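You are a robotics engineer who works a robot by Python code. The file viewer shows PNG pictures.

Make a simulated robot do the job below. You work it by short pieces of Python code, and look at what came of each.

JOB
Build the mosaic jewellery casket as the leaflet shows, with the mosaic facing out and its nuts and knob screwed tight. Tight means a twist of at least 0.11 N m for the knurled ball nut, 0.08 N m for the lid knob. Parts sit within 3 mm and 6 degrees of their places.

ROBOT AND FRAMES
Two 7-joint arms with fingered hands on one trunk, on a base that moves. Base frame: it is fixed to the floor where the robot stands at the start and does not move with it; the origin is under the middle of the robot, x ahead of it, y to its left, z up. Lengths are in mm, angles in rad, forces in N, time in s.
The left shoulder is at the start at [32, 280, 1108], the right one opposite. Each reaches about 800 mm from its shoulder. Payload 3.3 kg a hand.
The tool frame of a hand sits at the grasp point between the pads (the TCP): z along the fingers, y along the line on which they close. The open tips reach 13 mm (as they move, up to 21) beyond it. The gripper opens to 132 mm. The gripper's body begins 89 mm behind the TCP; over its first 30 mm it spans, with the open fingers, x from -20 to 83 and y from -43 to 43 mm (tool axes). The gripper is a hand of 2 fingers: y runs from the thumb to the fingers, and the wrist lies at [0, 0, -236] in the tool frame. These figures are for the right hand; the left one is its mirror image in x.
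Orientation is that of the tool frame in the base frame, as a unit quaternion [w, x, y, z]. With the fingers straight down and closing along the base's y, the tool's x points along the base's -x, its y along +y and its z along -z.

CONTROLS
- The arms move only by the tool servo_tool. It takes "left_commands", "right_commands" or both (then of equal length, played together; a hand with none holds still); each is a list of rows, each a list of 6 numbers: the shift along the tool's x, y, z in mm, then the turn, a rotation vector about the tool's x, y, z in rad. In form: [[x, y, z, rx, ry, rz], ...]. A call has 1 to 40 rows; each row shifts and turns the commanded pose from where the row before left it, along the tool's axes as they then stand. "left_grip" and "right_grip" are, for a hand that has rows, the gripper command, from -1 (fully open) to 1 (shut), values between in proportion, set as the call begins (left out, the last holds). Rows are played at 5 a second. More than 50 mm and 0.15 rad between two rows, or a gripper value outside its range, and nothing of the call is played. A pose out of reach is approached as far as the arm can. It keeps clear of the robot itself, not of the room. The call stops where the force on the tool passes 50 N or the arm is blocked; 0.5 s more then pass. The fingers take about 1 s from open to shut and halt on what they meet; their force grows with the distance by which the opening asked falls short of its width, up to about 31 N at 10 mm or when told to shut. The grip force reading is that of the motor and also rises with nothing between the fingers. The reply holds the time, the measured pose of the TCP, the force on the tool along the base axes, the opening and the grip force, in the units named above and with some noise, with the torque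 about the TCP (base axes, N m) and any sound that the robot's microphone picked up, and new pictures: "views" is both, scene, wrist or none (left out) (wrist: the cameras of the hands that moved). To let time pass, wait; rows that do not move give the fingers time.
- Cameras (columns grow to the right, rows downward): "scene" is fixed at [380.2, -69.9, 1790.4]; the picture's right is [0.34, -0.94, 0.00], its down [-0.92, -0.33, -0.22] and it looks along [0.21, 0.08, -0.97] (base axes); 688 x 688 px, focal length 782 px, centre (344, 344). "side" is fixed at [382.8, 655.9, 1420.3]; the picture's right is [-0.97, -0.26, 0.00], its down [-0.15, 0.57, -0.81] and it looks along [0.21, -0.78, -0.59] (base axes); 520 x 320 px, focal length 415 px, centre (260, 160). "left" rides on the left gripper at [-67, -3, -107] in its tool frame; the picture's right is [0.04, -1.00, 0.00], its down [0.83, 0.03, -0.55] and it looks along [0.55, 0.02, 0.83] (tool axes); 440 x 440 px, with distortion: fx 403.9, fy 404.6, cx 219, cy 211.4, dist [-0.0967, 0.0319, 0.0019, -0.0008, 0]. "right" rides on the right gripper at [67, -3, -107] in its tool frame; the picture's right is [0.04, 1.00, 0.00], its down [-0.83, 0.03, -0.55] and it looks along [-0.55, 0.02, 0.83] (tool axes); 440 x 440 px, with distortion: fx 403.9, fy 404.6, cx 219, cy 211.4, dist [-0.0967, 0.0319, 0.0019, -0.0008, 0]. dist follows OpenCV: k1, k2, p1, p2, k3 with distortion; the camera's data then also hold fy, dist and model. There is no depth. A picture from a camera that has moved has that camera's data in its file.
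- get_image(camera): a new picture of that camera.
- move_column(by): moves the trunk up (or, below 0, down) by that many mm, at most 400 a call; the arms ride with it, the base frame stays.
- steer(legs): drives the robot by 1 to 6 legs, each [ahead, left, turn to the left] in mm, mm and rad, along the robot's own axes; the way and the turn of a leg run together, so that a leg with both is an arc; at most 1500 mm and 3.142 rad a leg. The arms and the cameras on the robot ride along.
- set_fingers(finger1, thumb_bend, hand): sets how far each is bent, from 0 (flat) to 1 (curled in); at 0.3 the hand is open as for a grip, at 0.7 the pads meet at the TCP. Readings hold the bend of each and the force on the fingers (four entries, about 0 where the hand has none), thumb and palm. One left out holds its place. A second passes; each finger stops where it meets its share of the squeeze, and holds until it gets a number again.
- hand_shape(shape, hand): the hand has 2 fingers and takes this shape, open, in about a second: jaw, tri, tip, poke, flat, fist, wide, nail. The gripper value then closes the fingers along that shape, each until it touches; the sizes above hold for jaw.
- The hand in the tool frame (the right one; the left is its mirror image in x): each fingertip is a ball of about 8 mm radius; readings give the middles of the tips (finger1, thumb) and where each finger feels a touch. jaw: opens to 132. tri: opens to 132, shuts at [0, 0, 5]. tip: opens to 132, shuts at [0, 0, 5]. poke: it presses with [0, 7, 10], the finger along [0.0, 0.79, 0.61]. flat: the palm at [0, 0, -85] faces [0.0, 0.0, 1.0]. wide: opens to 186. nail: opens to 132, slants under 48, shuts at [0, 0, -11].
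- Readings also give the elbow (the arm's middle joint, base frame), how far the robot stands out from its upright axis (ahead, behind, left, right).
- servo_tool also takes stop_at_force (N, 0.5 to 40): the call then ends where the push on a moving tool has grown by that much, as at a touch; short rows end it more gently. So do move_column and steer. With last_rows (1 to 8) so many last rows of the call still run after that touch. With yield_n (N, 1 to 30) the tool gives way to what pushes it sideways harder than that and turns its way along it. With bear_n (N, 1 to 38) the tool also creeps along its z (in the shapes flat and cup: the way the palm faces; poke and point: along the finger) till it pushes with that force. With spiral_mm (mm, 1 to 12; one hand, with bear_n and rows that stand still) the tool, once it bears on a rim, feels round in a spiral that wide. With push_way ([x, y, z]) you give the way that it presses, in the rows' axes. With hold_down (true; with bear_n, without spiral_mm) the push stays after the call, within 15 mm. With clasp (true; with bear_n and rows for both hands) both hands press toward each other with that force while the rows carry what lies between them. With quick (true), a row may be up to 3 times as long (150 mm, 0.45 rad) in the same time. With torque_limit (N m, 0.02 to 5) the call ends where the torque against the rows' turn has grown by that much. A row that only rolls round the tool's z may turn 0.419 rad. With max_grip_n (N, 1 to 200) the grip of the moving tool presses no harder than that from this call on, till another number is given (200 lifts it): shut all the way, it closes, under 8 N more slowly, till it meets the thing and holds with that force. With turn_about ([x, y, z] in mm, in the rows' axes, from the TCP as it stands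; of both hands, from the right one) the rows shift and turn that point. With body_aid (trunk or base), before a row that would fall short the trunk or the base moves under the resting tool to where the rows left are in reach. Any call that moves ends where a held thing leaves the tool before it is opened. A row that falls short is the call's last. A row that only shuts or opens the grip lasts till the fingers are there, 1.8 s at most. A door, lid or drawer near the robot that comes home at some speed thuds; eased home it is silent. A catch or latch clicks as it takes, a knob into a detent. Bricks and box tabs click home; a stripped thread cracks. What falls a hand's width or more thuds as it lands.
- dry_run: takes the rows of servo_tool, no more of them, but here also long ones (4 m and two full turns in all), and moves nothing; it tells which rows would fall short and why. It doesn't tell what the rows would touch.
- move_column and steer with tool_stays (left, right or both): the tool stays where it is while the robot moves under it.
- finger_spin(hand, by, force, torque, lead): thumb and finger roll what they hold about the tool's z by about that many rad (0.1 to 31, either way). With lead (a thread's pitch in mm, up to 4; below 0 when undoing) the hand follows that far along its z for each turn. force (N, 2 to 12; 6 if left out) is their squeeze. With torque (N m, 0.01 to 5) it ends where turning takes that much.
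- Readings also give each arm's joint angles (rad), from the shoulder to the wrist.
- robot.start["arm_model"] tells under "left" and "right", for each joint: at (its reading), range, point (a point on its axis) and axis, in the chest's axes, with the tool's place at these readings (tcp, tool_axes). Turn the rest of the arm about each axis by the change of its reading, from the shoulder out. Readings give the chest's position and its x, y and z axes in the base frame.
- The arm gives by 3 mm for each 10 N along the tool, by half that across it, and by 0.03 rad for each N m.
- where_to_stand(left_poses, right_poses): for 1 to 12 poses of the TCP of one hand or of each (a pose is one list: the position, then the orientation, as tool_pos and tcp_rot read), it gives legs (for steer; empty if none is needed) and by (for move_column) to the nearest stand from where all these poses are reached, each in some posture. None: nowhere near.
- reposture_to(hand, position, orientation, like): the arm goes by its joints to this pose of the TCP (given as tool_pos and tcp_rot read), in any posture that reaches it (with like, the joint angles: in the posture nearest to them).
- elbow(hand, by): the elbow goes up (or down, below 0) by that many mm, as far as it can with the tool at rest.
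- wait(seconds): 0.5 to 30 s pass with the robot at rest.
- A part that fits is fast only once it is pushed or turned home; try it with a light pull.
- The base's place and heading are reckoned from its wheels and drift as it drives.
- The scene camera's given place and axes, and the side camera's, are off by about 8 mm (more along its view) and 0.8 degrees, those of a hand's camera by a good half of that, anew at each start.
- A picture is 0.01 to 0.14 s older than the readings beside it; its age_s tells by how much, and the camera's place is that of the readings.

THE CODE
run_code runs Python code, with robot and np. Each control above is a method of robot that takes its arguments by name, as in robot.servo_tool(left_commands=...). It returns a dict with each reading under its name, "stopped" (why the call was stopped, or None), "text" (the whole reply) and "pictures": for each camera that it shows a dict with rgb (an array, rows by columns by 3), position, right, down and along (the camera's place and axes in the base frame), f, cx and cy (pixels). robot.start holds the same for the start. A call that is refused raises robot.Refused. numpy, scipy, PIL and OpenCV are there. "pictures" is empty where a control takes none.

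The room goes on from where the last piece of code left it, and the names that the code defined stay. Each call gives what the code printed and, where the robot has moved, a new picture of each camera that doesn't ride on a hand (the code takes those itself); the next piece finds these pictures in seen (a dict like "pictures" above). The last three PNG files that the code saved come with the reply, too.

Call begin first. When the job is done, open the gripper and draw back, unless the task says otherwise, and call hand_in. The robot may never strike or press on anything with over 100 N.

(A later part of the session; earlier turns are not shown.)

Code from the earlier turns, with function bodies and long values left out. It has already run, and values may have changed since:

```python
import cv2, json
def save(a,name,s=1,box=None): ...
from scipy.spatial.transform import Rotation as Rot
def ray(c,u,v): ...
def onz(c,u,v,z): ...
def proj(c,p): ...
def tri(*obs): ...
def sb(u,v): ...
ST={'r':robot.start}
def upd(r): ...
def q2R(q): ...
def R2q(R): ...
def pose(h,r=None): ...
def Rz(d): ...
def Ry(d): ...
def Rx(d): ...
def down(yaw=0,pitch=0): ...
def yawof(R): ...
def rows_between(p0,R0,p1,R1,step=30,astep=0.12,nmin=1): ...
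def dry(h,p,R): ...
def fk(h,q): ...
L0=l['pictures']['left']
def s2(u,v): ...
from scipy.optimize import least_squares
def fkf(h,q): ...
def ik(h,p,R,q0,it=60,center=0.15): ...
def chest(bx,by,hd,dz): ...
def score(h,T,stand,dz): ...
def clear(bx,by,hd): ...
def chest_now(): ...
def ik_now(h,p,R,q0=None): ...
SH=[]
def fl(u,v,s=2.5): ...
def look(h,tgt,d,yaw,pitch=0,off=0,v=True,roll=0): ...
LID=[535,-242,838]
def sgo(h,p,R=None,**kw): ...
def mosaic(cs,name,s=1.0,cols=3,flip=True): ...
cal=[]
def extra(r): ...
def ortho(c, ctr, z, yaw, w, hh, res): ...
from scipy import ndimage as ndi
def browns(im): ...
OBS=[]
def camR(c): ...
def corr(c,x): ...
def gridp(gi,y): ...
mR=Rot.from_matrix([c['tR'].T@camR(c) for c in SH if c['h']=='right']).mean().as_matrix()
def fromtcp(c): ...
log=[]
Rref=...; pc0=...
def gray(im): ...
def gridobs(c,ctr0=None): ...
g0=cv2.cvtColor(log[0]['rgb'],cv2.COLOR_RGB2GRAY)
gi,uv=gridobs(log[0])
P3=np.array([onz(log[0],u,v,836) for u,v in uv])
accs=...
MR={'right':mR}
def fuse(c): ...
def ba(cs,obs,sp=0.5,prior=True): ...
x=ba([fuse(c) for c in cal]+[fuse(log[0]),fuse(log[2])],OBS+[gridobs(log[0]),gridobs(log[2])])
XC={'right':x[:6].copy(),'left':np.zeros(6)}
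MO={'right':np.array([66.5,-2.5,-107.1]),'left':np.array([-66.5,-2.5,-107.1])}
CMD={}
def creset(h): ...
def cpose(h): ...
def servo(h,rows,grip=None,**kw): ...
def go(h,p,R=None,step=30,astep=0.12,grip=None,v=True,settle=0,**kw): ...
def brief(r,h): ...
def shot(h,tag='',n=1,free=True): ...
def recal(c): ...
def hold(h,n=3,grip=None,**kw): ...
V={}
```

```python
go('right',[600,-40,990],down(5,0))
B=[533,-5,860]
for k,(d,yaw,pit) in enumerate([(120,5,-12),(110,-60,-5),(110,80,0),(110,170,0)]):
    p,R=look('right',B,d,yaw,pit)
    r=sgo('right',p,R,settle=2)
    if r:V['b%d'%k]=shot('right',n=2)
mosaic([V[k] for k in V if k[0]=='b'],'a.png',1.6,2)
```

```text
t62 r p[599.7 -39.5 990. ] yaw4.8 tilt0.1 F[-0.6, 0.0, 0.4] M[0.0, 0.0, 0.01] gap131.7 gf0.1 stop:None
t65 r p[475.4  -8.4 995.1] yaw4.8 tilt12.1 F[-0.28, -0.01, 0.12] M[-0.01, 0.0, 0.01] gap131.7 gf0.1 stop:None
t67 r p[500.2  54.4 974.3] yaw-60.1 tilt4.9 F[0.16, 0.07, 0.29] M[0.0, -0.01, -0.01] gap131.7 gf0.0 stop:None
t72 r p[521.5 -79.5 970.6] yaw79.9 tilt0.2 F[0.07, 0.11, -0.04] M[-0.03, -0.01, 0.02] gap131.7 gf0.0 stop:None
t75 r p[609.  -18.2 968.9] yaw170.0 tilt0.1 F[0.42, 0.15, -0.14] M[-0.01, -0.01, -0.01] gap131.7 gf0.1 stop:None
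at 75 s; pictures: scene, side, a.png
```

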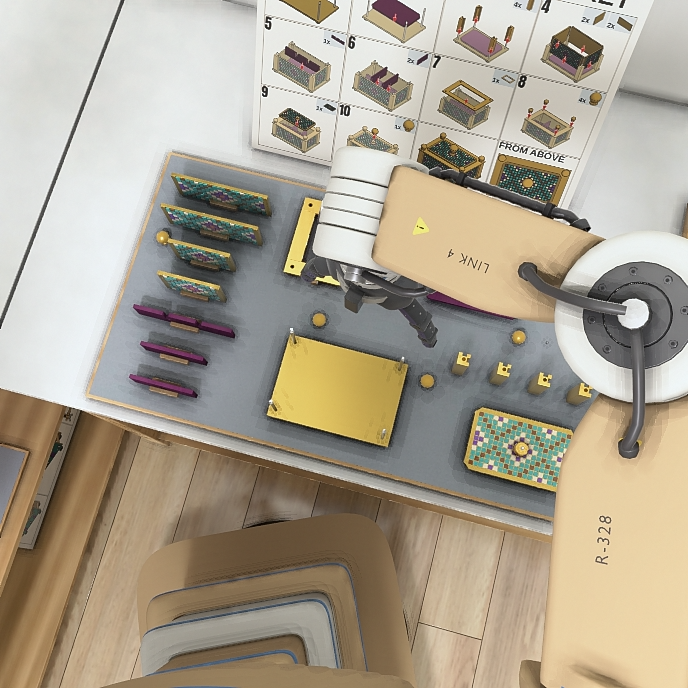

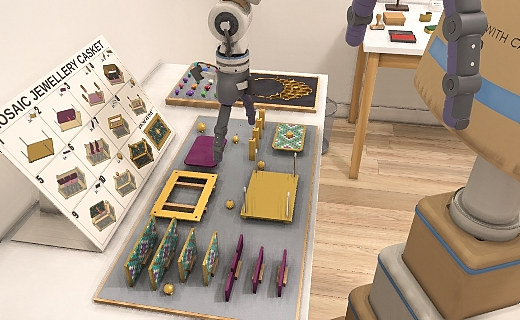

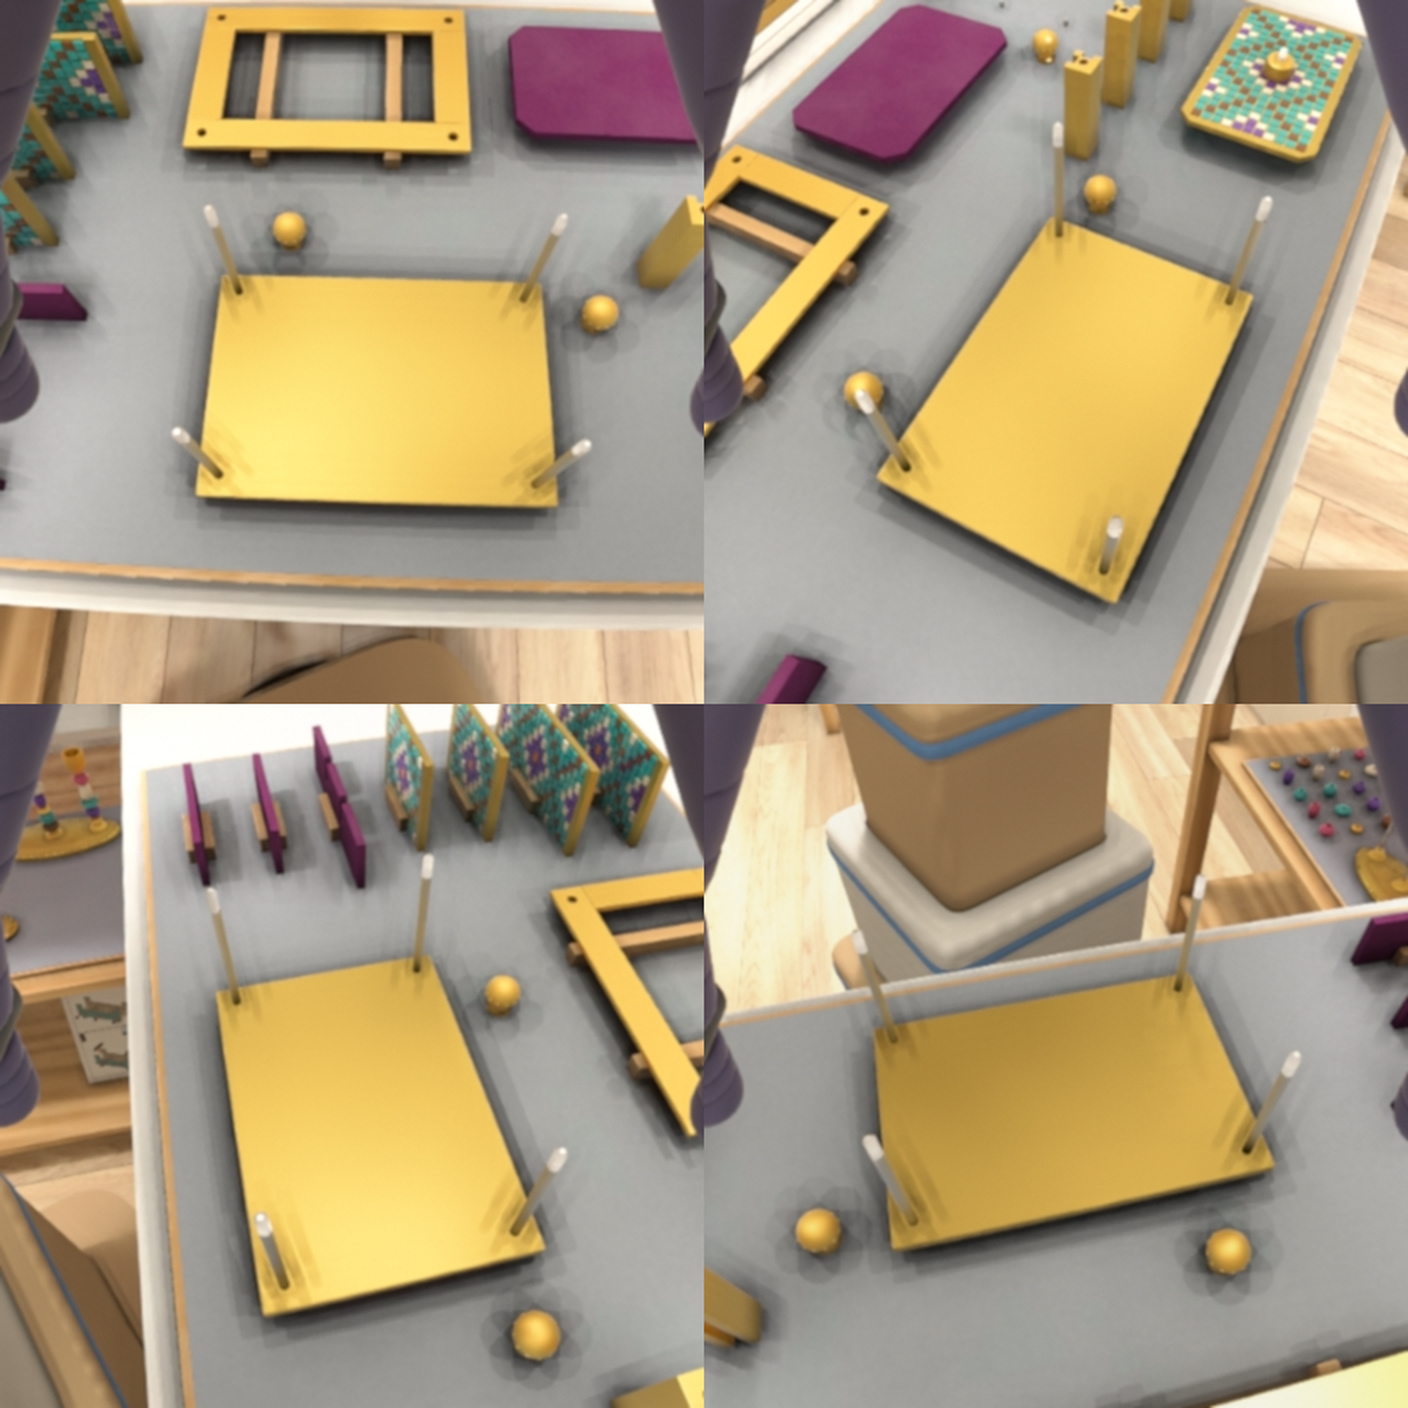

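```python
def mp(U,Vv,s,cols,flip=True):
    # mosaic pixel -> (index,u,v)
    x=(U+0.5)/s-0.5;y=(Vv+0.5)/s-0.5;i=int((y+0.5)//440)*cols+int((x+0.5)//440);x-=440*int((x+0.5)//440);y-=440*int((y+0.5)//440)
    return (i,439-x,439-y) if flip else (i,x,y)
def trim(cs,s,cols,*uvs,flip=True):
    ob=[]
    for U,Vv in uvs:
        i,u,v=mp(U,Vv,s,cols,flip);ob.append((cs[i],u,v))
    return tri(*ob)
cs=[V['b%d'%k] for k in range(4)]
for nm,uv in {'tFL':[(211,210),(863,395),(428,859),(1294,1056)],'tFR':[(562,218),(1058,127),(560,1153),(870,1140)],'tNL':[(178,433),(1116,523),(212,892),(1200,880)],'tNR':[(586,445),(1267,202),(263,1218),(858,934)],
 'fFL':[(238,290),(907,467),(417,968),(1247,1150)],'fFR':[(525,298),(1059,233),(517,1231),(913,1221)],'fNL':[(220,474),(1105,570),(236,1001),(1179,988)],'fNR':[(535,485),(1231,301),(284,1286),(894,1040)],
 'cFL':[(223,275),(877,476),(431,956),(1273,1162)],'cNR':[(557,503),(1253,294),(264,1311),(874,1031)],
 'nut1':[(289,229),(864,390),(502,993),(1228,1251)],'nut2':[(600,313),(1100,191),(535,1334),(819,1231)]}.items():
    print(nm,*trim(cs,1.6,2,*uv))
def feat(im,kind):
    f=im.astype(np.float32);R_,G_,B_=f[...,0],f[...,1],f[...,2]
    if kind=='yellow': return ((R_+G_)/2-B_)[...,None]
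    if kind=='purple': return ((R_+B_)/2-G_)[...,None]*2
    return f/1.7
def hull_segs(c,P3):
    uv=proj(c,P3);hi=cv2.convexHull(uv.astype(np.float32),returnPoints=False).ravel()
    return [(hi[i],hi[(i+1)%len(hi)]) for i in range(len(hi))]
def efit(model,x0,views,free=None,kind='rgb',wins=(6,4,3,2),prior=None,thr=4,ds=3,show=None,mask=None,v=True,sc=1.6):
    # model(x,c)->(points Nx3, list of (i,j) or 'hull')
    x=np.array(x0,float);free=list(range(len(x))) if free is None else list(free)
    F=[cv2.GaussianBlur(feat(c['rgb'],kind),(0,0),0.6).reshape(c['rgb'].shape[0],c['rgb'].shape[1],-1) for c in views]
    for w in wins:
        D=[]
        for c,f in zip(views,F):
            P3,sg=model(x,c)
            if isinstance(sg,str):sg=hull_segs(c,P3)
            I=[];J=[];T=[];Q=[];N=[]
            for i,j in sg:
                a,b=proj(c,P3[[i,j]]);L=np.linalg.norm(b-a)
                if L<6:continue
                ts=np.linspace(2.5/L,1-2.5/L,max(2,int(L/ds)));pp=P3[i]+np.outer(ts,P3[j]-P3[i])
                u=proj(c,pp);t=proj(c,pp+(P3[j]-P3[i])*0.01)-u;t/=np.linalg.norm(t,axis=1)[:,None];n=np.stack([-t[:,1],t[:,0]],1)
                o=np.arange(-w-0.5,w+0.51,0.25);S=u[:,None]+o[None,:,None]*n[:,None]
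                pr=np.stack([sum(ndi.map_coordinates(f[...,k],[S[...,1]+e*t[:,1:2],S[...,0]+e*t[:,0:1]],order=1,mode='nearest') for e in(-1,0,1))/3 for k in range(f.shape[2])],-1)
                g=np.linalg.norm(pr[:,4:]-pr[:,:-4],axis=2);oo=o[2:-2]
                g=ndi.gaussian_filter1d(g,1.5,axis=1,mode='nearest');m=g.argmax(1)
                for k in range(len(ts)):
                    if 0<m[k]<len(oo)-1 and g[k,m[k]]>thr and 3<u[k,0]<f.shape[1]-4 and 3<u[k,1]<f.shape[0]-4 and (mask is None or mask(c,u[k],pp[k])):
                        y0,y1,y2=g[k,m[k]-1:m[k]+2];off=oo[m[k]]+0.25*0.5*(y0-y2)/(y0-2*y1+y2-1e-9)
                        I.append(i);J.append(j);T.append(ts[k]);Q.append(u[k]+off*n[k]);N.append(n[k])
            D.append((np.array(I,int),np.array(J,int),np.array(T),np.array(Q).reshape(-1,2),np.array(N).reshape(-1,2)))
        def fun(y):
            xx=x.copy();xx[free]=y;res=[]
            for c,(I,J,T,Q,N) in zip(views,D):
                if len(I)==0:continue
                P3,_=model(xx,c);pp=P3[I]+T[:,None]*(P3[J]-P3[I]);res.append(((proj(c,pp)-Q)*N).sum(1))
            if prior is not None: res.append((y-np.array(x0,float)[free])/np.array(prior,float)*0.5)
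            return np.concatenate(res)
        s=least_squares(fun,x[free],loss='soft_l1',f_scale=0.5,diff_step=None);x[free]=s.x
    if v:print('fit',x,'n',[len(d[0]) for d in D],'med res %.2f'%np.median(np.abs(s.fun)))
    if show: mosaic([overlay(c,*model(x,c),sc=sc,pts=d[3]) for c,d in zip(views,D)],show,1,min(2,len(views)))
    return x
def overlay(c,P3,sg,sc=1.6,pts=None,col=(255,0,0),im=None):
    flip=c.get('h') is not None
    if im is None: im=cv2.resize(c['rgb'],None,fx=sc,fy=sc,interpolation=cv2.INTER_CUBIC)
    else: im=np.ascontiguousarray(im[::-1,::-1] if flip else im)
    if isinstance(sg,str):sg=hull_segs(c,P3)
    for i,j in sg:
        u=(proj(c,P3[i]+np.outer(np.linspace(0,1,8),P3[j]-P3[i]))+0.5)*sc-0.5
        cv2.polylines(im,[np.clip(u*16,-1e6,1e6).astype(np.int32)],False,col,1,cv2.LINE_AA,4)
    if pts is not None:
        for u in pts: cv2.circle(im,tuple((((u+0.5)*sc-0.5)*16).astype(int).tolist()),10,(0,255,255),-1,cv2.LINE_AA,4)
    return im[::-1,::-1] if flip else im
def plate(x,c=None):
    # cx,cy,ztop,yaw,lx,ly,thick,chamfer
    a,b,ch=x[4]/2,x[5]/2,x[7]
    o=np.array([(a,b-ch),(a-ch,b),(-a+ch,b),(-a,b-ch),(-a,-b+ch),(-a+ch,-b),(a-ch,-b),(a,-b+ch)])
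    P3=np.vstack([np.c_[o,np.zeros(8)],np.c_[o,-np.ones(8)*x[6]]])@Rz(x[3]).T+x[:3]
    return P3,'hull'
xb=efit(plate,[533,-4,840,5,104,150,3,0],cs,free=range(7),kind='yellow',wins=(10,6,4,3,2),show='a.png')
cs2=[V['l1'],V['l2'],V['l3']]
xl=efit(plate,[724,-122,845,5,80,125,3,8],cs2+[V['b1']],kind='purple',wins=(12,8,4,3,2),show='b.png')
```

```text
tFL [569.144  59.823 908.587] [0.8, 0.8, 0.7, 0.4]
tFR [580.704 -70.719 908.788] [0.3, 0.5, 0.5, 0.3]
tNL [484.025  52.868 908.045] [0.6, 0.5, 1.0, 0.7]
tNR [495.465 -78.094 908.29 ] [1.0, 0.4, 0.9, 0.6]
fFL [569.519  60.381 844.601] [0.6, 0.8, 1.1, 0.2]
fFR [581.167 -71.303 844.605] [1.2, 0.8, 1.3, 0.8]
fNL [483.706  52.957 843.952] [1.3, 0.8, 0.7, 0.8]
fNR [494.949 -78.775 843.449] [0.4, 0.8, 0.9, 0.7]
cFL [577.121  69.029 843.945] [0.5, 1.0, 2.0, 1.4]
cNR [488.076 -87.465 843.865] [0.9, 0.8, 0.8, 0.8]
nut1 [607.212  42.66  841.517] [0.6, 0.5, 0.7, 0.4]
nut2 [ 579.215 -107.388  841.504] [1.0, 0.4, 0.7, 0.6]
fit [532.221  -8.927 842.83    5.026 104.001 150.152   0.09    0.   ] n [228, 236, 227, 230] med res 0.28
fit [ 722.768 -124.546  844.35     5.117   79.266  125.555    1.35     9.382] n [184, 185, 179, 109] med res 0.35
at 75 s; pictures: a.png, b.png
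```

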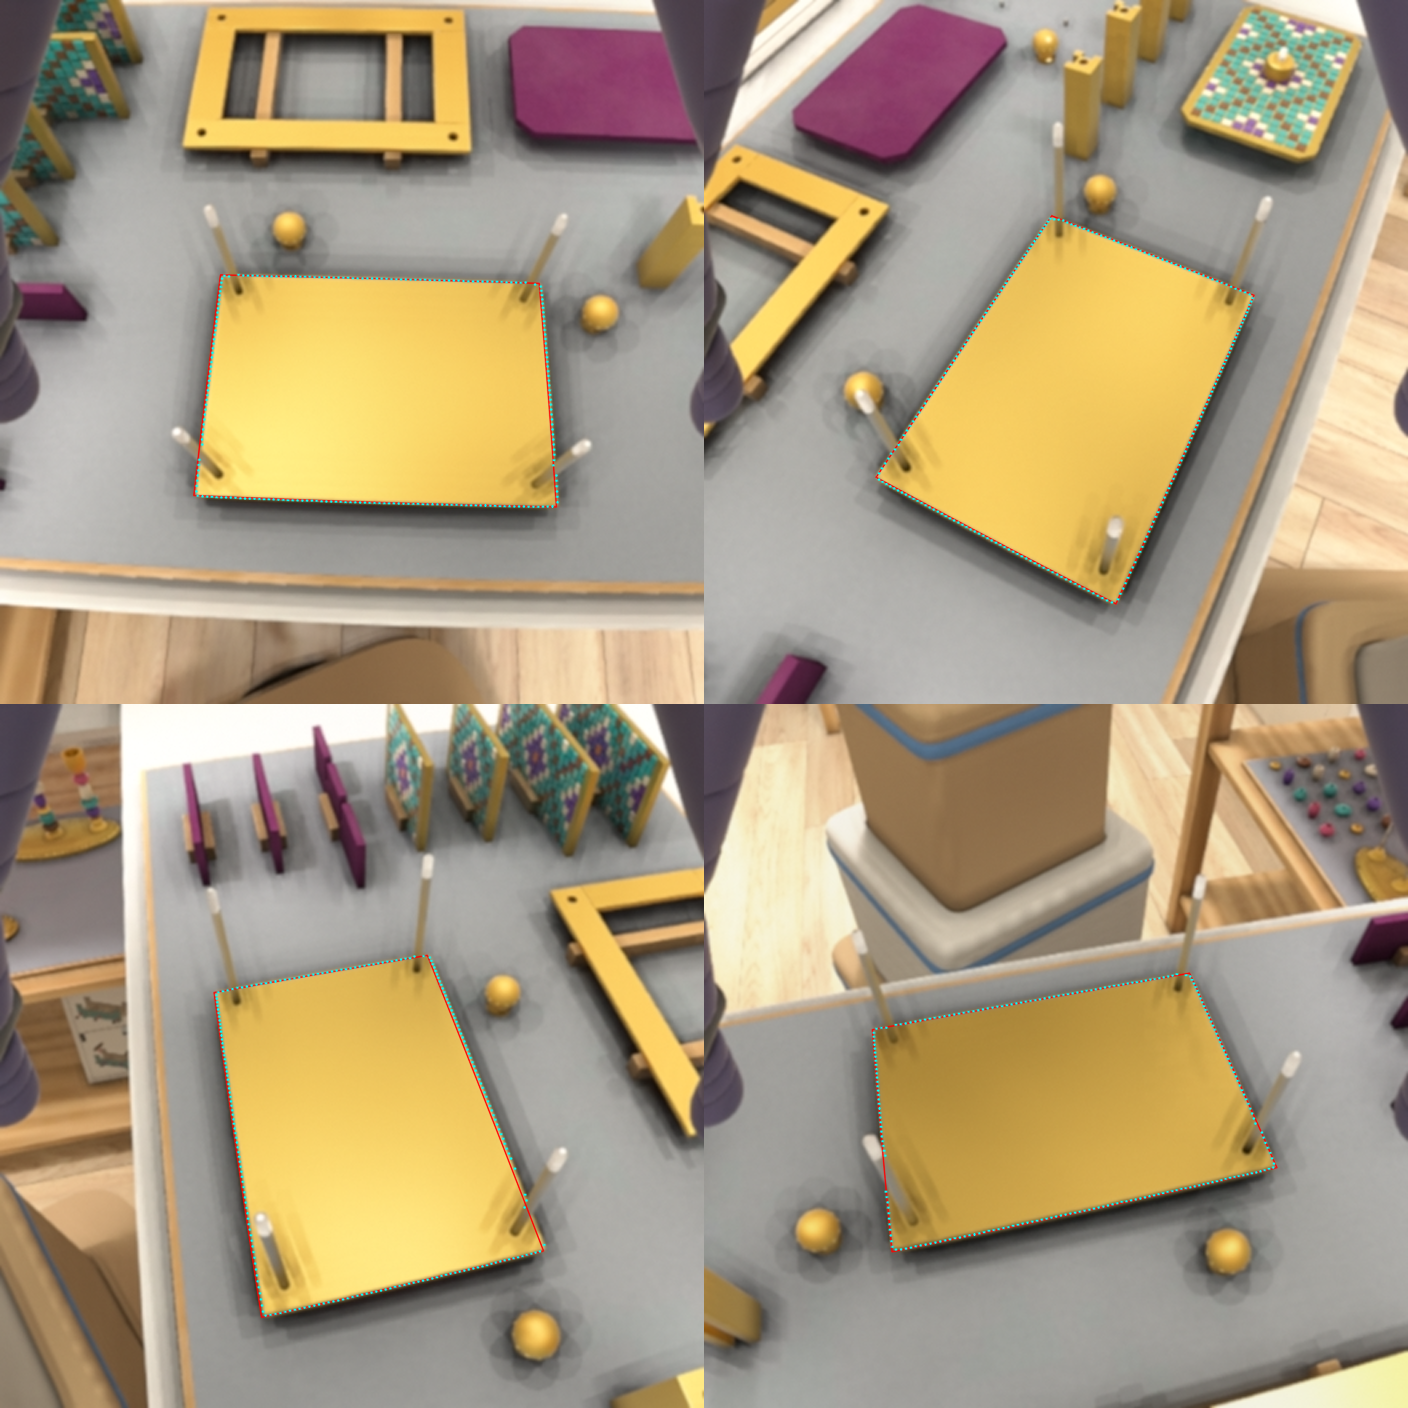

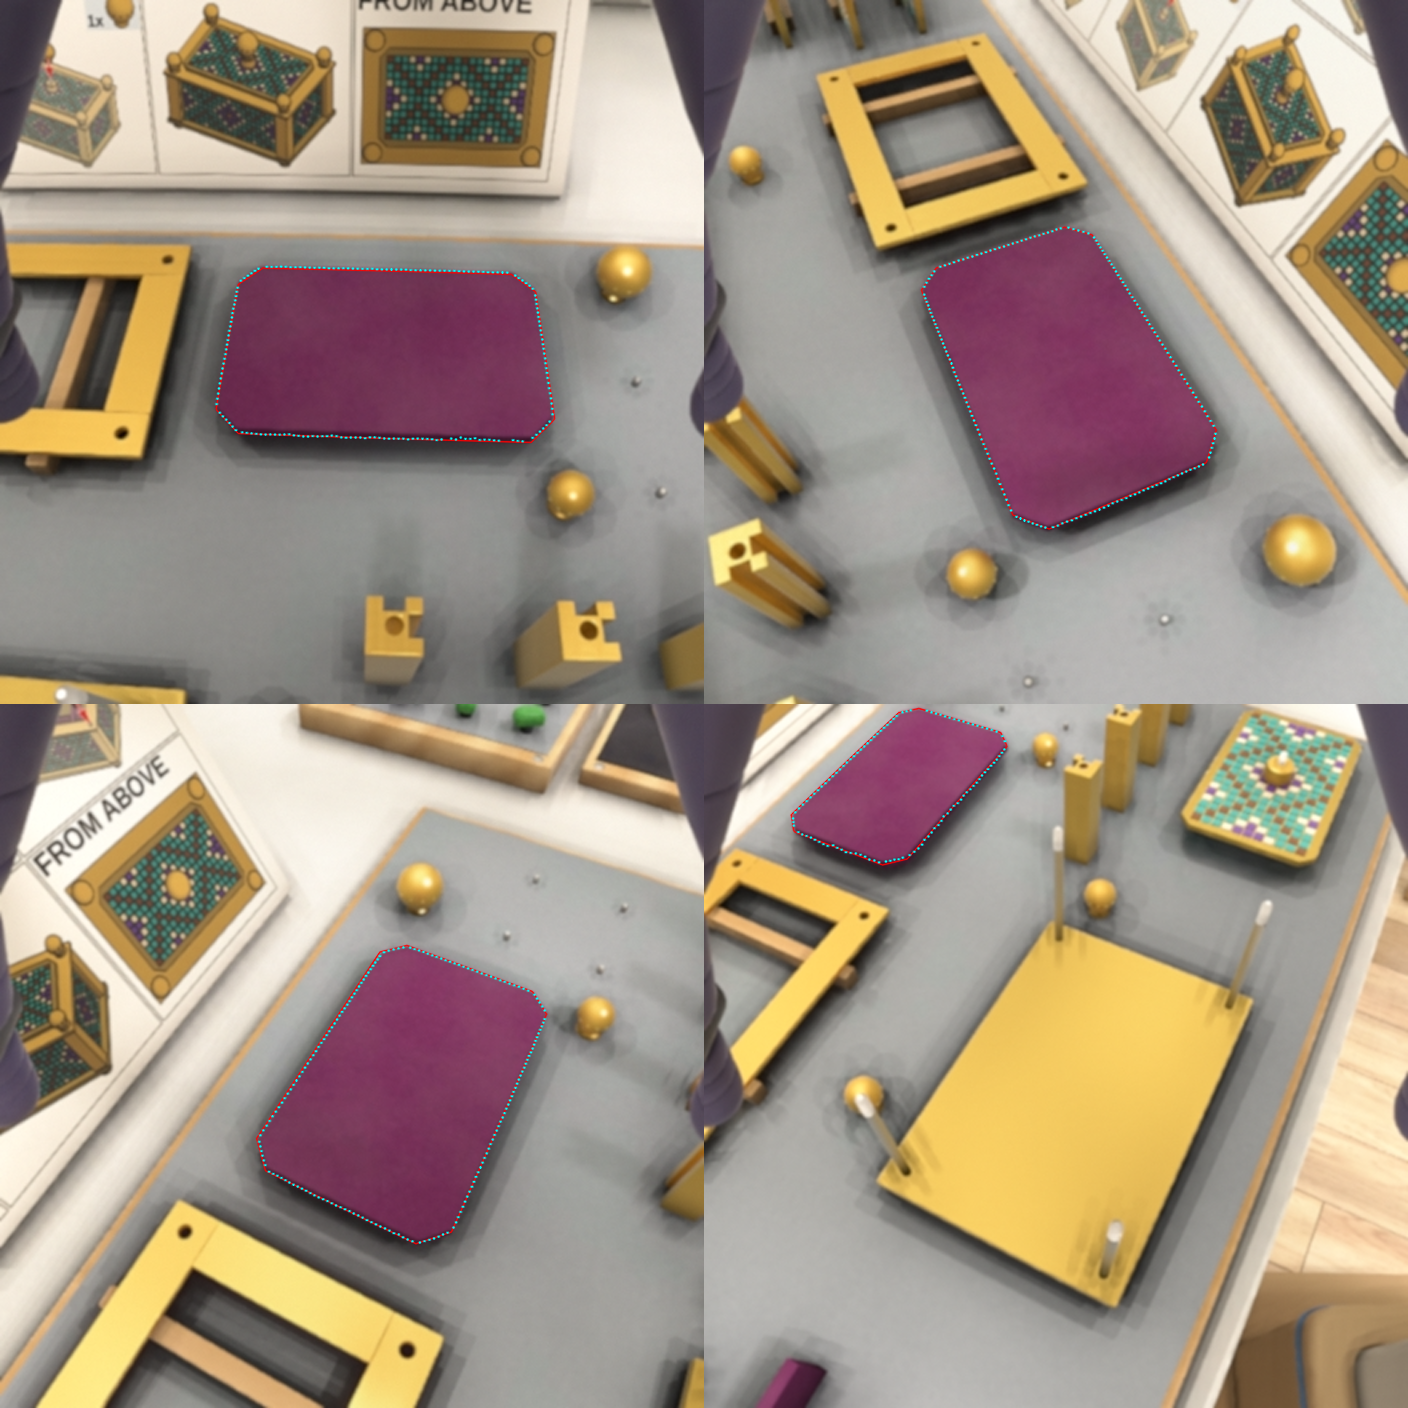

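```python
def bp(x,y,z=0,xb_=None):
    b=xb if xb_ is None else xb_
    return b[:3]+Rz(b[3])@np.array([x,y,z],float)
go('right',[533,-9,980],down(95,0))
ims=[]
def tipsov(c,r,sc=1.3):
    h=c['h'];im=cv2.resize(c['rgb'],None,fx=sc,fy=sc,interpolation=cv2.INTER_CUBIC)
    for t in r[h+'_fingertips']:
        pw=c['tcp']+c['Rt']@np.array(t);u=(proj(c,pw)+0.5)*sc-0.5;rad=8*c['f']/np.linalg.norm(pw-c['position'])*sc
        cv2.circle(im,tuple((u*16).astype(int).tolist()),int(rad*16),(255,0,0),1,cv2.LINE_AA,4)
    return im[::-1,::-1]
for shp in ['jaw','nail']:
    if shp!='jaw': r=upd(robot.hand_shape(shape=shp,hand='right'))
    for g in [-0.3,0.7,1]:
        r=servo('right',[[0]*6]*2,grip=g);r=servo('right',[[0]*6]*3);print(shp,g,r['right_finger_gap'],r['right_fingertips'],r['right_bend'],r['right_grasp_force'])
        c=shot('right');ims.append(tipsov(c,r));V[shp+str(g)]=c
mosaic(ims,'a.png',1,3)
```

```text
t78 r p[533.2  -9.2 977.9] yaw94.8 tilt0.0 F[0.7, -0.1, -0.3] M[-0.01, 0.04, 0.01] gap131.7 gf0.0 stop:None
jaw -0.3 85.0 [[-0.8, 50.7, 5.8], [0.4, -51.6, 4.3]] [0.44, 0.44] 0.1
jaw 0.7 19.9 [[-0.1, 18.0, 4.8], [0.1, -19.0, 5.0]] [0.64, 0.64] 0.2
jaw 1 0.2 [[-0.2, 5.7, 5.2], [-0.1, -4.3, 2.8]] [0.71, 0.72] 30.9
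nail -0.3 85.7 [[-0.4, 51.4, 4.8], [-0.1, -51.5, 4.1]] [0.44, 0.44] 0.1
nail 0.7 20.9 [[-0.2, 17.5, -11.0], [-0.2, -18.7, -10.9]] [0.7, 0.53] 0.0
nail 1 0.2 [[-0.5, 4.2, -12.3], [-0.6, -5.9, -11.7]] [0.77, 0.88] 30.6
at 94 s; pictures: scene, side, a.png
```

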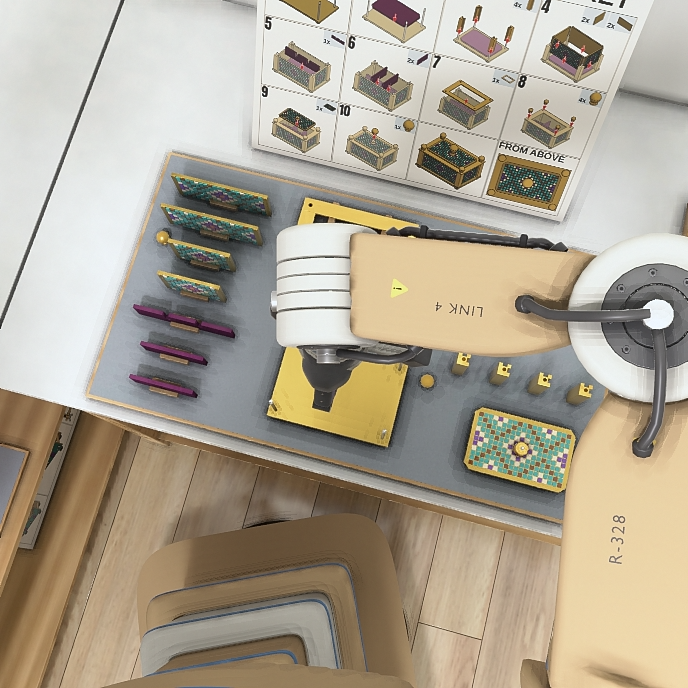

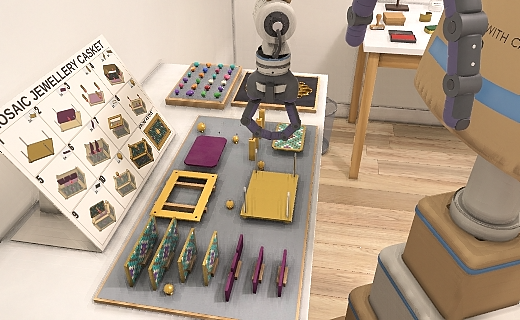

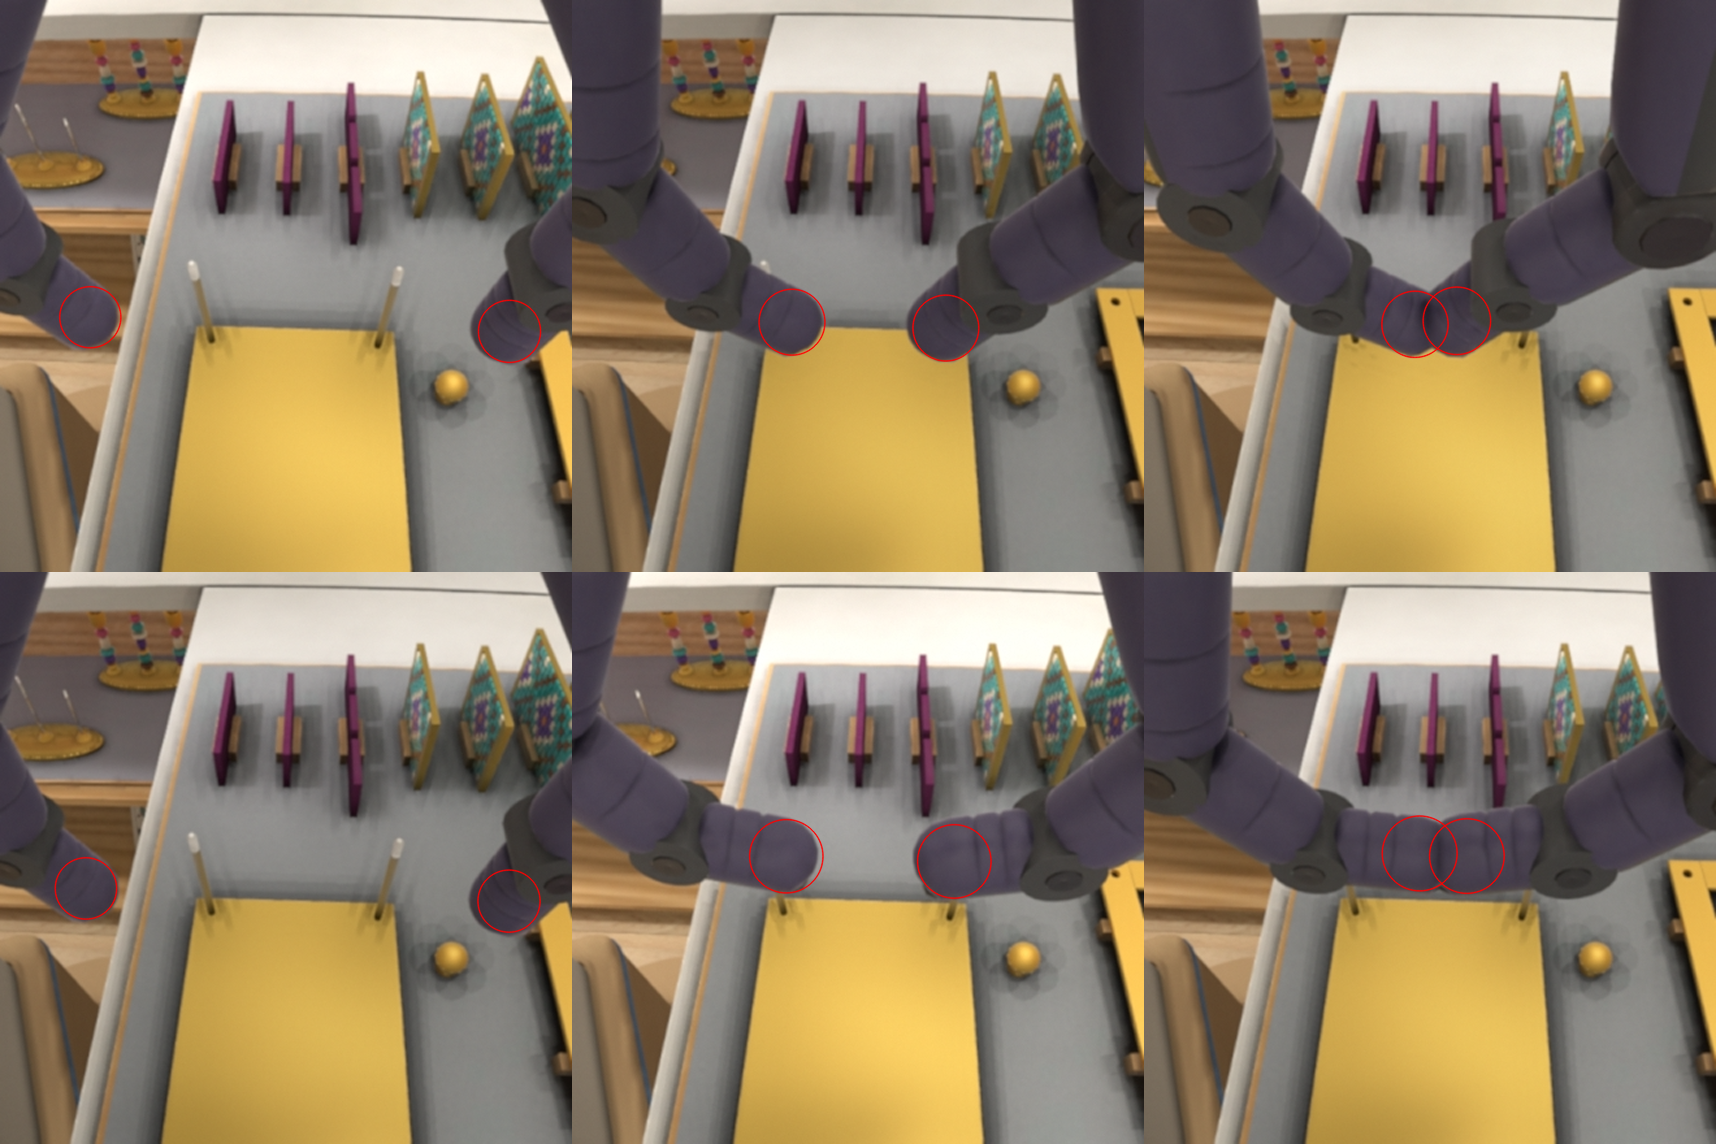

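```python
r=upd(robot.hand_shape(shape='jaw',hand='right'))
r=servo('right',[[0]*6]*2,grip=0.6)
go('right',[533,-9,868],down(95,0),settle=2)
def touch(h,dist,f=2.0,step=1.0,d=(0,0,-1),**kw):
    p,R=cpose(h);n=int(np.ceil(dist/step));w=list(R.T@np.array(d,float)*dist/n)+[0,0,0]
    r=servo(h,[w]*n,stop_at_force=f,**kw);print(brief(r,h));return r
r=touch('right',18,2.0,1.0);print(r['text'])
r=hold('right',4);print(r['right_fingertips'],r['right_finger forces'])
```

```text
t99 r p[533.1  -5.9 867.7] yaw94.9 tilt0.0 F[-0.22, 0.08, -0.44] M[-0.01, -0.01, -0.05] gap26.9 gf0.0 stop:None
   + {'right_touch': [None, [0.2, -24.3, 13.5]], 'stopped in row 12 (right hand)': "the force on the tool changed by as much as was asked; the commanded pose now lies on the row's line, as far along as the tool got"}
t102 r p[535.2  -6.9 857.6] yaw94.9 tilt0.1 F[1.2, -0.1, 1.0] M[0.0, 0.01, -0.02] gap26.4 gf0.0 stop:stopped in row 12 (right hand): the force on the tool changed by as much as was asked; the commanded pose now lies on the row's line, as far along as the tool got
t: 101.8
left_tool_pos: [357.9, 327.2, 1293.7]
left_tcp_rot: [-0.001, -0.257, 0.966, 0.0]
left_force: [-0.1, -0.3, 0.3]
left_moment: [0.02, -0.01, 0.01]
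left_finger_gap: 132.0
left_grasp_force: 0.0
left_shape: jaw
left_bend: [0.3, 0.3]
left_finger forces: [0.1, 0.1, 0.0, 0.1, 0.0, 0.0]
left_fingertips: [[0.4, 74.1, 4.9], [0.1, -74.2, 4.8]]
left_joint angles: [2.697, -0.075, -2.557, 1.194, -1.33, 1.379, -2.335]
left_elbow: [134.1, 264.8, 1526.1]
right_tool_pos: [535.2, -6.9, 857.6]
right_tcp_rot: [-0.001, 0.737, -0.676, 0.0]
right_force: [1.2, -0.1, 1.0]
right_moment: [0.0, 0.01, -0.02]
right_finger_gap: 26.4
right_grasp_force: 0.0
right_shape: jaw
right_bend: [0.62, 0.62]
right_finger forces: [0.0, 0.0, 0.0, 0.0, 1.5, 0.0]
right_fingertips: [[0.2, 20.6, 5.5], [0.7, -22.1, 5.0]]
right_touch: [-, [0.2, -24.3, 13.5]]
right_joint angles: [1.583, 0.325, -2.084, 1.616, -1.059, -0.023, 0.147]
right_elbow: [546.4, -182.6, 1263.8]
right joints allow a turn about the tool's z of: [2.967, -3.316]
trunk travel left (down, up): [-559.0, 202.0]
robot x, y, heading: [107.0, -30.7, 0.519]
stands out: [487.0, 292.0, 338.0, 421.0]
chest position: [113.0, -27.3, 1275.9]
chest axes: [[0.8681, 0.4962, -0.0131], [-0.4963, 0.8682, 0.0004], [0.0116, 0.0062, 0.9999]]
stopped in row 12 (right hand): the force on the tool changed by as much as was asked; the commanded pose now lies on the row's line, as far along as the tool got
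t103 r p[533.   -7.9 857.1] yaw94.9 tilt0.1 F[-0.22, -0.2, 0.38] M[0.02, -0.02, 0.01] gap26.2 gf0.0 stop:None
[[0.2, 20.6, 5.5], [-0.4, -21.5, 4.8]] [0.0, 0.0, 0.0, 0.1, 0.3, 0.0]
at 103 s; pictures: scene, side
```

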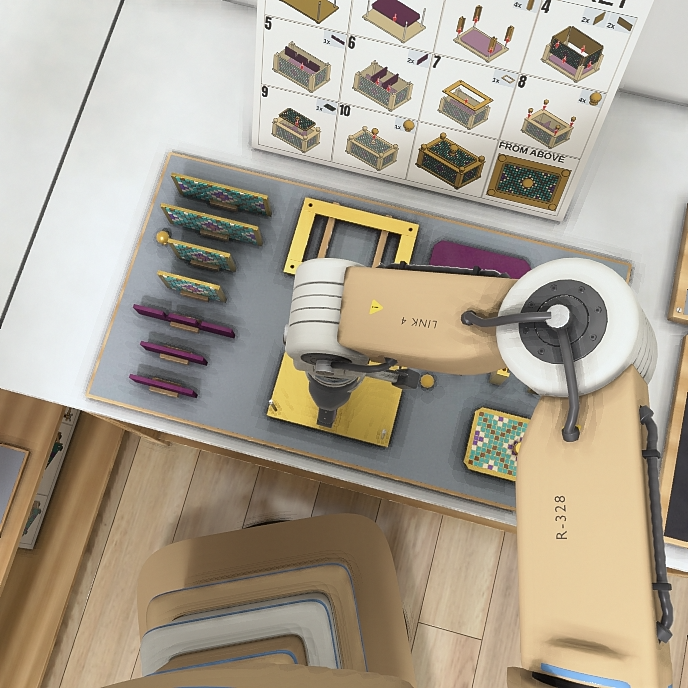

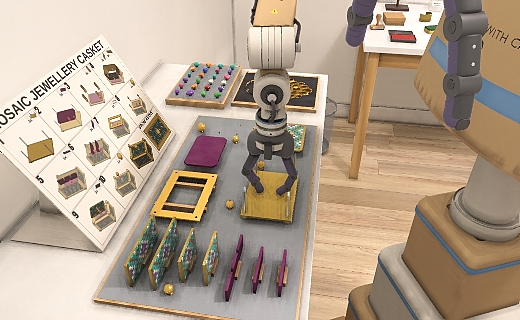

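```python
def G(gap): return 1-gap/65.8
xb[2]=843.4
p,R=cpose('right');go('right',p+[0,0,100],v=False)
go('right',[722.8,-124.5,930],down(95.1,0),grip=G(102),settle=2);c1=shot('right')
go('right',[722.8,-124.5,880],settle=2);c2=shot('right')
xl2=efit(plate,xl,cs2+[c1,c2],kind='purple',wins=(4,3,2))
xl3=efit(plate,xl2,[c1,c2],free=[0,1,3],kind='purple',wins=(4,3,2),show='a.png')
```

```text
t107 r p[ 720.  -123.   930.7] yaw95.0 tilt0.2 F[0.17, -0.08, 0.15] M[0.03, -0.02, 0.03] gap101.0 gf0.0 stop:None
t108 r p[ 720.9 -123.7  878.7] yaw95.0 tilt0.2 F[-0.1, -0.22, -0.02] M[-0.06, 0.0, 0.02] gap101.1 gf0.0 stop:None
fit [ 722.237 -124.66   844.65     4.969   78.552  125.193    1.523    9.131] n [161, 182, 179, 180, 234] med res 0.34
fit [ 722.16  -124.852  844.65     4.987   78.552  125.193    1.523    9.131] n [180, 233] med res 0.24
at 108 s; pictures: scene, side, a.png
```

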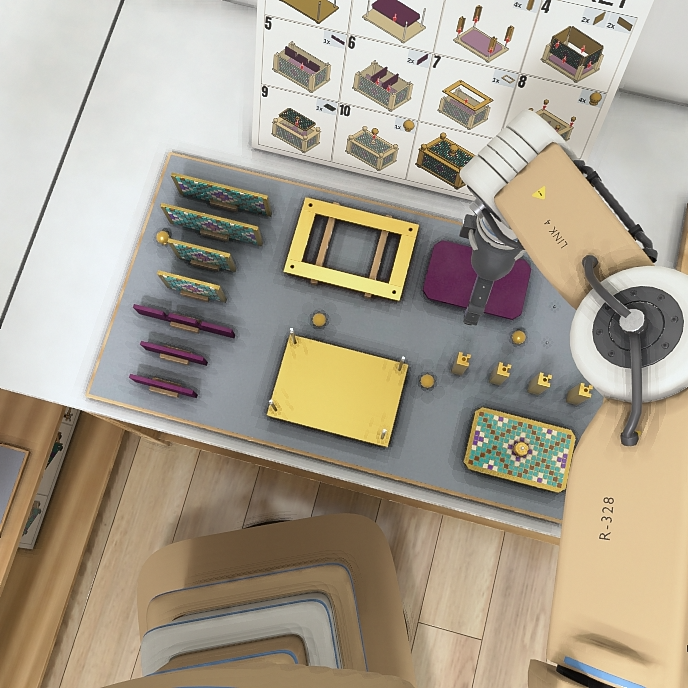

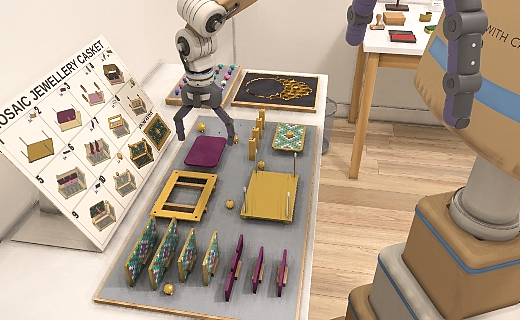

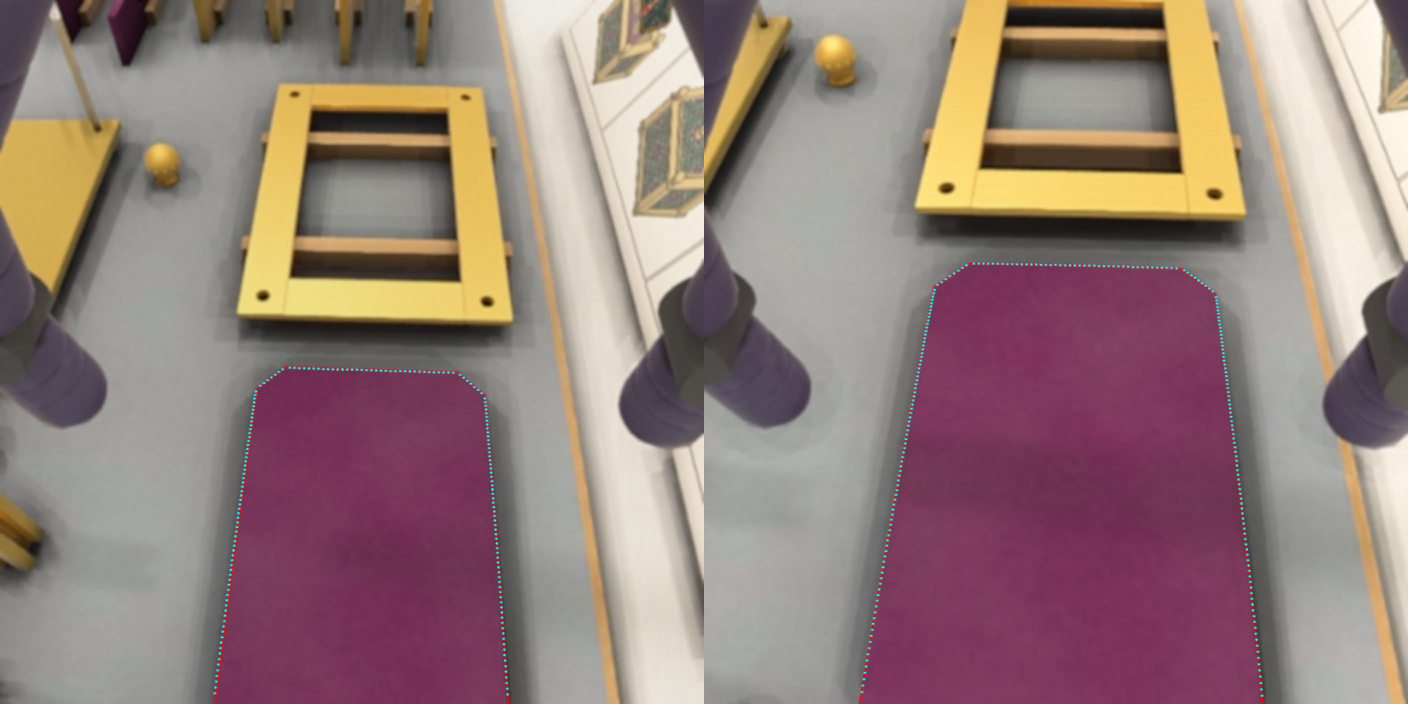

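```python
def meas(h):
    c=robot.get_image(camera=h)['pictures'][h];p,R=pose(h);Rt=camR(c)@MR[h].T
    return 0.64*(c['position']-Rt@MO[h])+0.36*p, Rt
def creset(h):
    p,R=meas(h);CMD[h]={'p':p,'R':R,'P':np.eye(3)*0.45,'v':0.45,'vr':1.0}
for h in CMD: CMD[h]['P']=np.eye(3)*CMD[h]['v']
def servo(h,rows,grip=None,**kw):
    a={h+'_commands':[[float(x) for x in w] for w in rows]}
    if grip is not None:a[h+'_grip']=float(grip)
    r=upd(robot.servo_tool(**a,**kw))
    e={k:v for k,v in extra(r).items() if not k.startswith('stopped in') and not k.endswith('_touch')}
    if e: print('   +',e)
    k=CMD[h];p,R=k['p'],k['R'];mv=False;n=len(rows);st=r['stopped'];line=None
    special=any(kw.get(a) for a in('bear_n','yield_n','turn_about','last_rows'))
    if st and 'as far along as the tool got' in st and not special:
        import re
        n=int(re.search(r'row (\d+)',st).group(1));w=np.array(rows[n-1],float)
        if np.abs(w[3:]).max()<0.01 and np.linalg.norm(w[:3])>0: line=w[:3]/np.linalg.norm(w[:3])
    for w in rows[:n]:
        p=p+R@np.array(w[:3],float);R=R@Rot.from_rotvec(w[3:]).as_matrix();mv=mv or np.abs(w).max()>0
    if not mv and not special and not st: return r
    pm,Rm=meas(h);F=np.array(r.get(h+'_mean force',r[h+'_force']),float)
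    dr=Rot.from_matrix(R.T@Rm).as_rotvec()
    if line is not None:
        d=R@line;p=p+d*(d@(pm-p));k['P']=k['P']+np.outer(d,d)*4
    if (st and line is None) or special or np.linalg.norm(pm-p)>4+0.3*np.linalg.norm(F) or np.linalg.norm(dr)>0.04:
        if not(st or special): print('   (tracking reset)',pm-p,dr)
        CMD[h]={'p':pm,'R':Rm,'P':np.eye(3)*0.5,'v':0.5,'vr':1.0}
    else:
        k['p'],k['R']=p,R
        if np.linalg.norm(F)<3:
            Pm=k['P']+np.eye(3)*0.006;K=Pm@np.linalg.inv(Pm+np.eye(3)*0.45);k['p']=p+K@(pm-p);k['P']=(np.eye(3)-K)@Pm
            k['vr']+=0.01;g=k['vr']/(k['vr']+1);k['R']=R@Rot.from_rotvec(g*dr).as_matrix();k['vr']*=1-g
        k['v']=np.trace(k['P'])/3
    k=CMD[h];k['m']=pm
    return r
def brief(r,h):
    p,R=pose(h,r);F=r.get(h+'_mean force',r[h+'_force']);k=CMD[h]
    return 't%.0f %s cmd%s meas%s yaw%.1f tilt%.1f F%s M%s gap%.1f gf%.1f %s'%(r['t'],h[0],k['p'].round(1),k.get('m',p).round(1),yawof(R),np.degrees(np.arccos(min(1,-R[2,2]))),F,r[h+'_moment'],r[h+'_finger_gap'],r[h+'_grasp_force'],(r['stopped'] or '')[:110])
def fing(h):
    r=ST['r'];print('   tips',r[h+'_fingertips'],'touch',r.get(h+'_touch'),'ff',r[h+'_finger forces'])
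go('right',[722.2,-124.8,862],down(95,0),grip=G(92),step=10)
go('right',[722.2,-124.8,849.5],step=3,settle=2,stop_at_force=3);fing('right')
c1=shot('right')
r=hold('right',8,grip=G(70),max_grip_n=7);fing('right');r=hold('right',3);fing('right')
c2=shot('right');mosaic([c1,c2],'a.png',1.6,2)
```

```text
t109 r cmd[ 722.2 -124.7  861.5] meas[ 722.1 -124.4  860.4] yaw95.0 tilt0.2 F[-0.3, -0.3, 0.0] M[0.03, -0.02, 0.0] gap89.3 gf0.1 
t110 r cmd[ 722.3 -125.1  849.6] meas[ 722.5 -126.2  849.9] yaw95.0 tilt0.2 F[-0.16, -0.13, 0.2] M[-0.02, -0.02, 0.06] gap89.6 gf0.1 
   tips [[0.0, 53.4, 5.1], [0.3, -53.9, 4.8]] touch None ff [0.0, 0.1, 0.0, 0.0, 0.1, 0.0]
t113 r cmd[ 722.3 -125.1  849.6] meas[ 722.5 -126.2  849.9] yaw95.0 tilt0.2 F[0.13, 0.06, -0.05] M[0.02, 0.03, 0.0] gap73.1 gf7.7 
   tips [[0.3, 42.9, 5.1], [1.1, -48.8, 4.7]] touch [[-0.1, 37.8, 5.2], [0.6, -41.5, 5.3]] ff [6.9, 0.0, 0.0, 0.1, 6.8, 0.1]
t113 r cmd[ 722.3 -125.1  849.6] meas[ 722.5 -126.2  849.9] yaw95.0 tilt0.2 F[0.34, 0.13, 0.03] M[0.02, -0.04, 0.01] gap73.1 gf7.1 
   tips [[0.3, 42.9, 5.1], [1.1, -48.8, 4.7]] touch [[-0.5, 36.8, 4.5], [0.3, -41.5, 4.5]] ff [6.9, 0.0, 0.1, 0.0, 6.9, 0.0]
at 113 s; pictures: scene, side, a.png
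```

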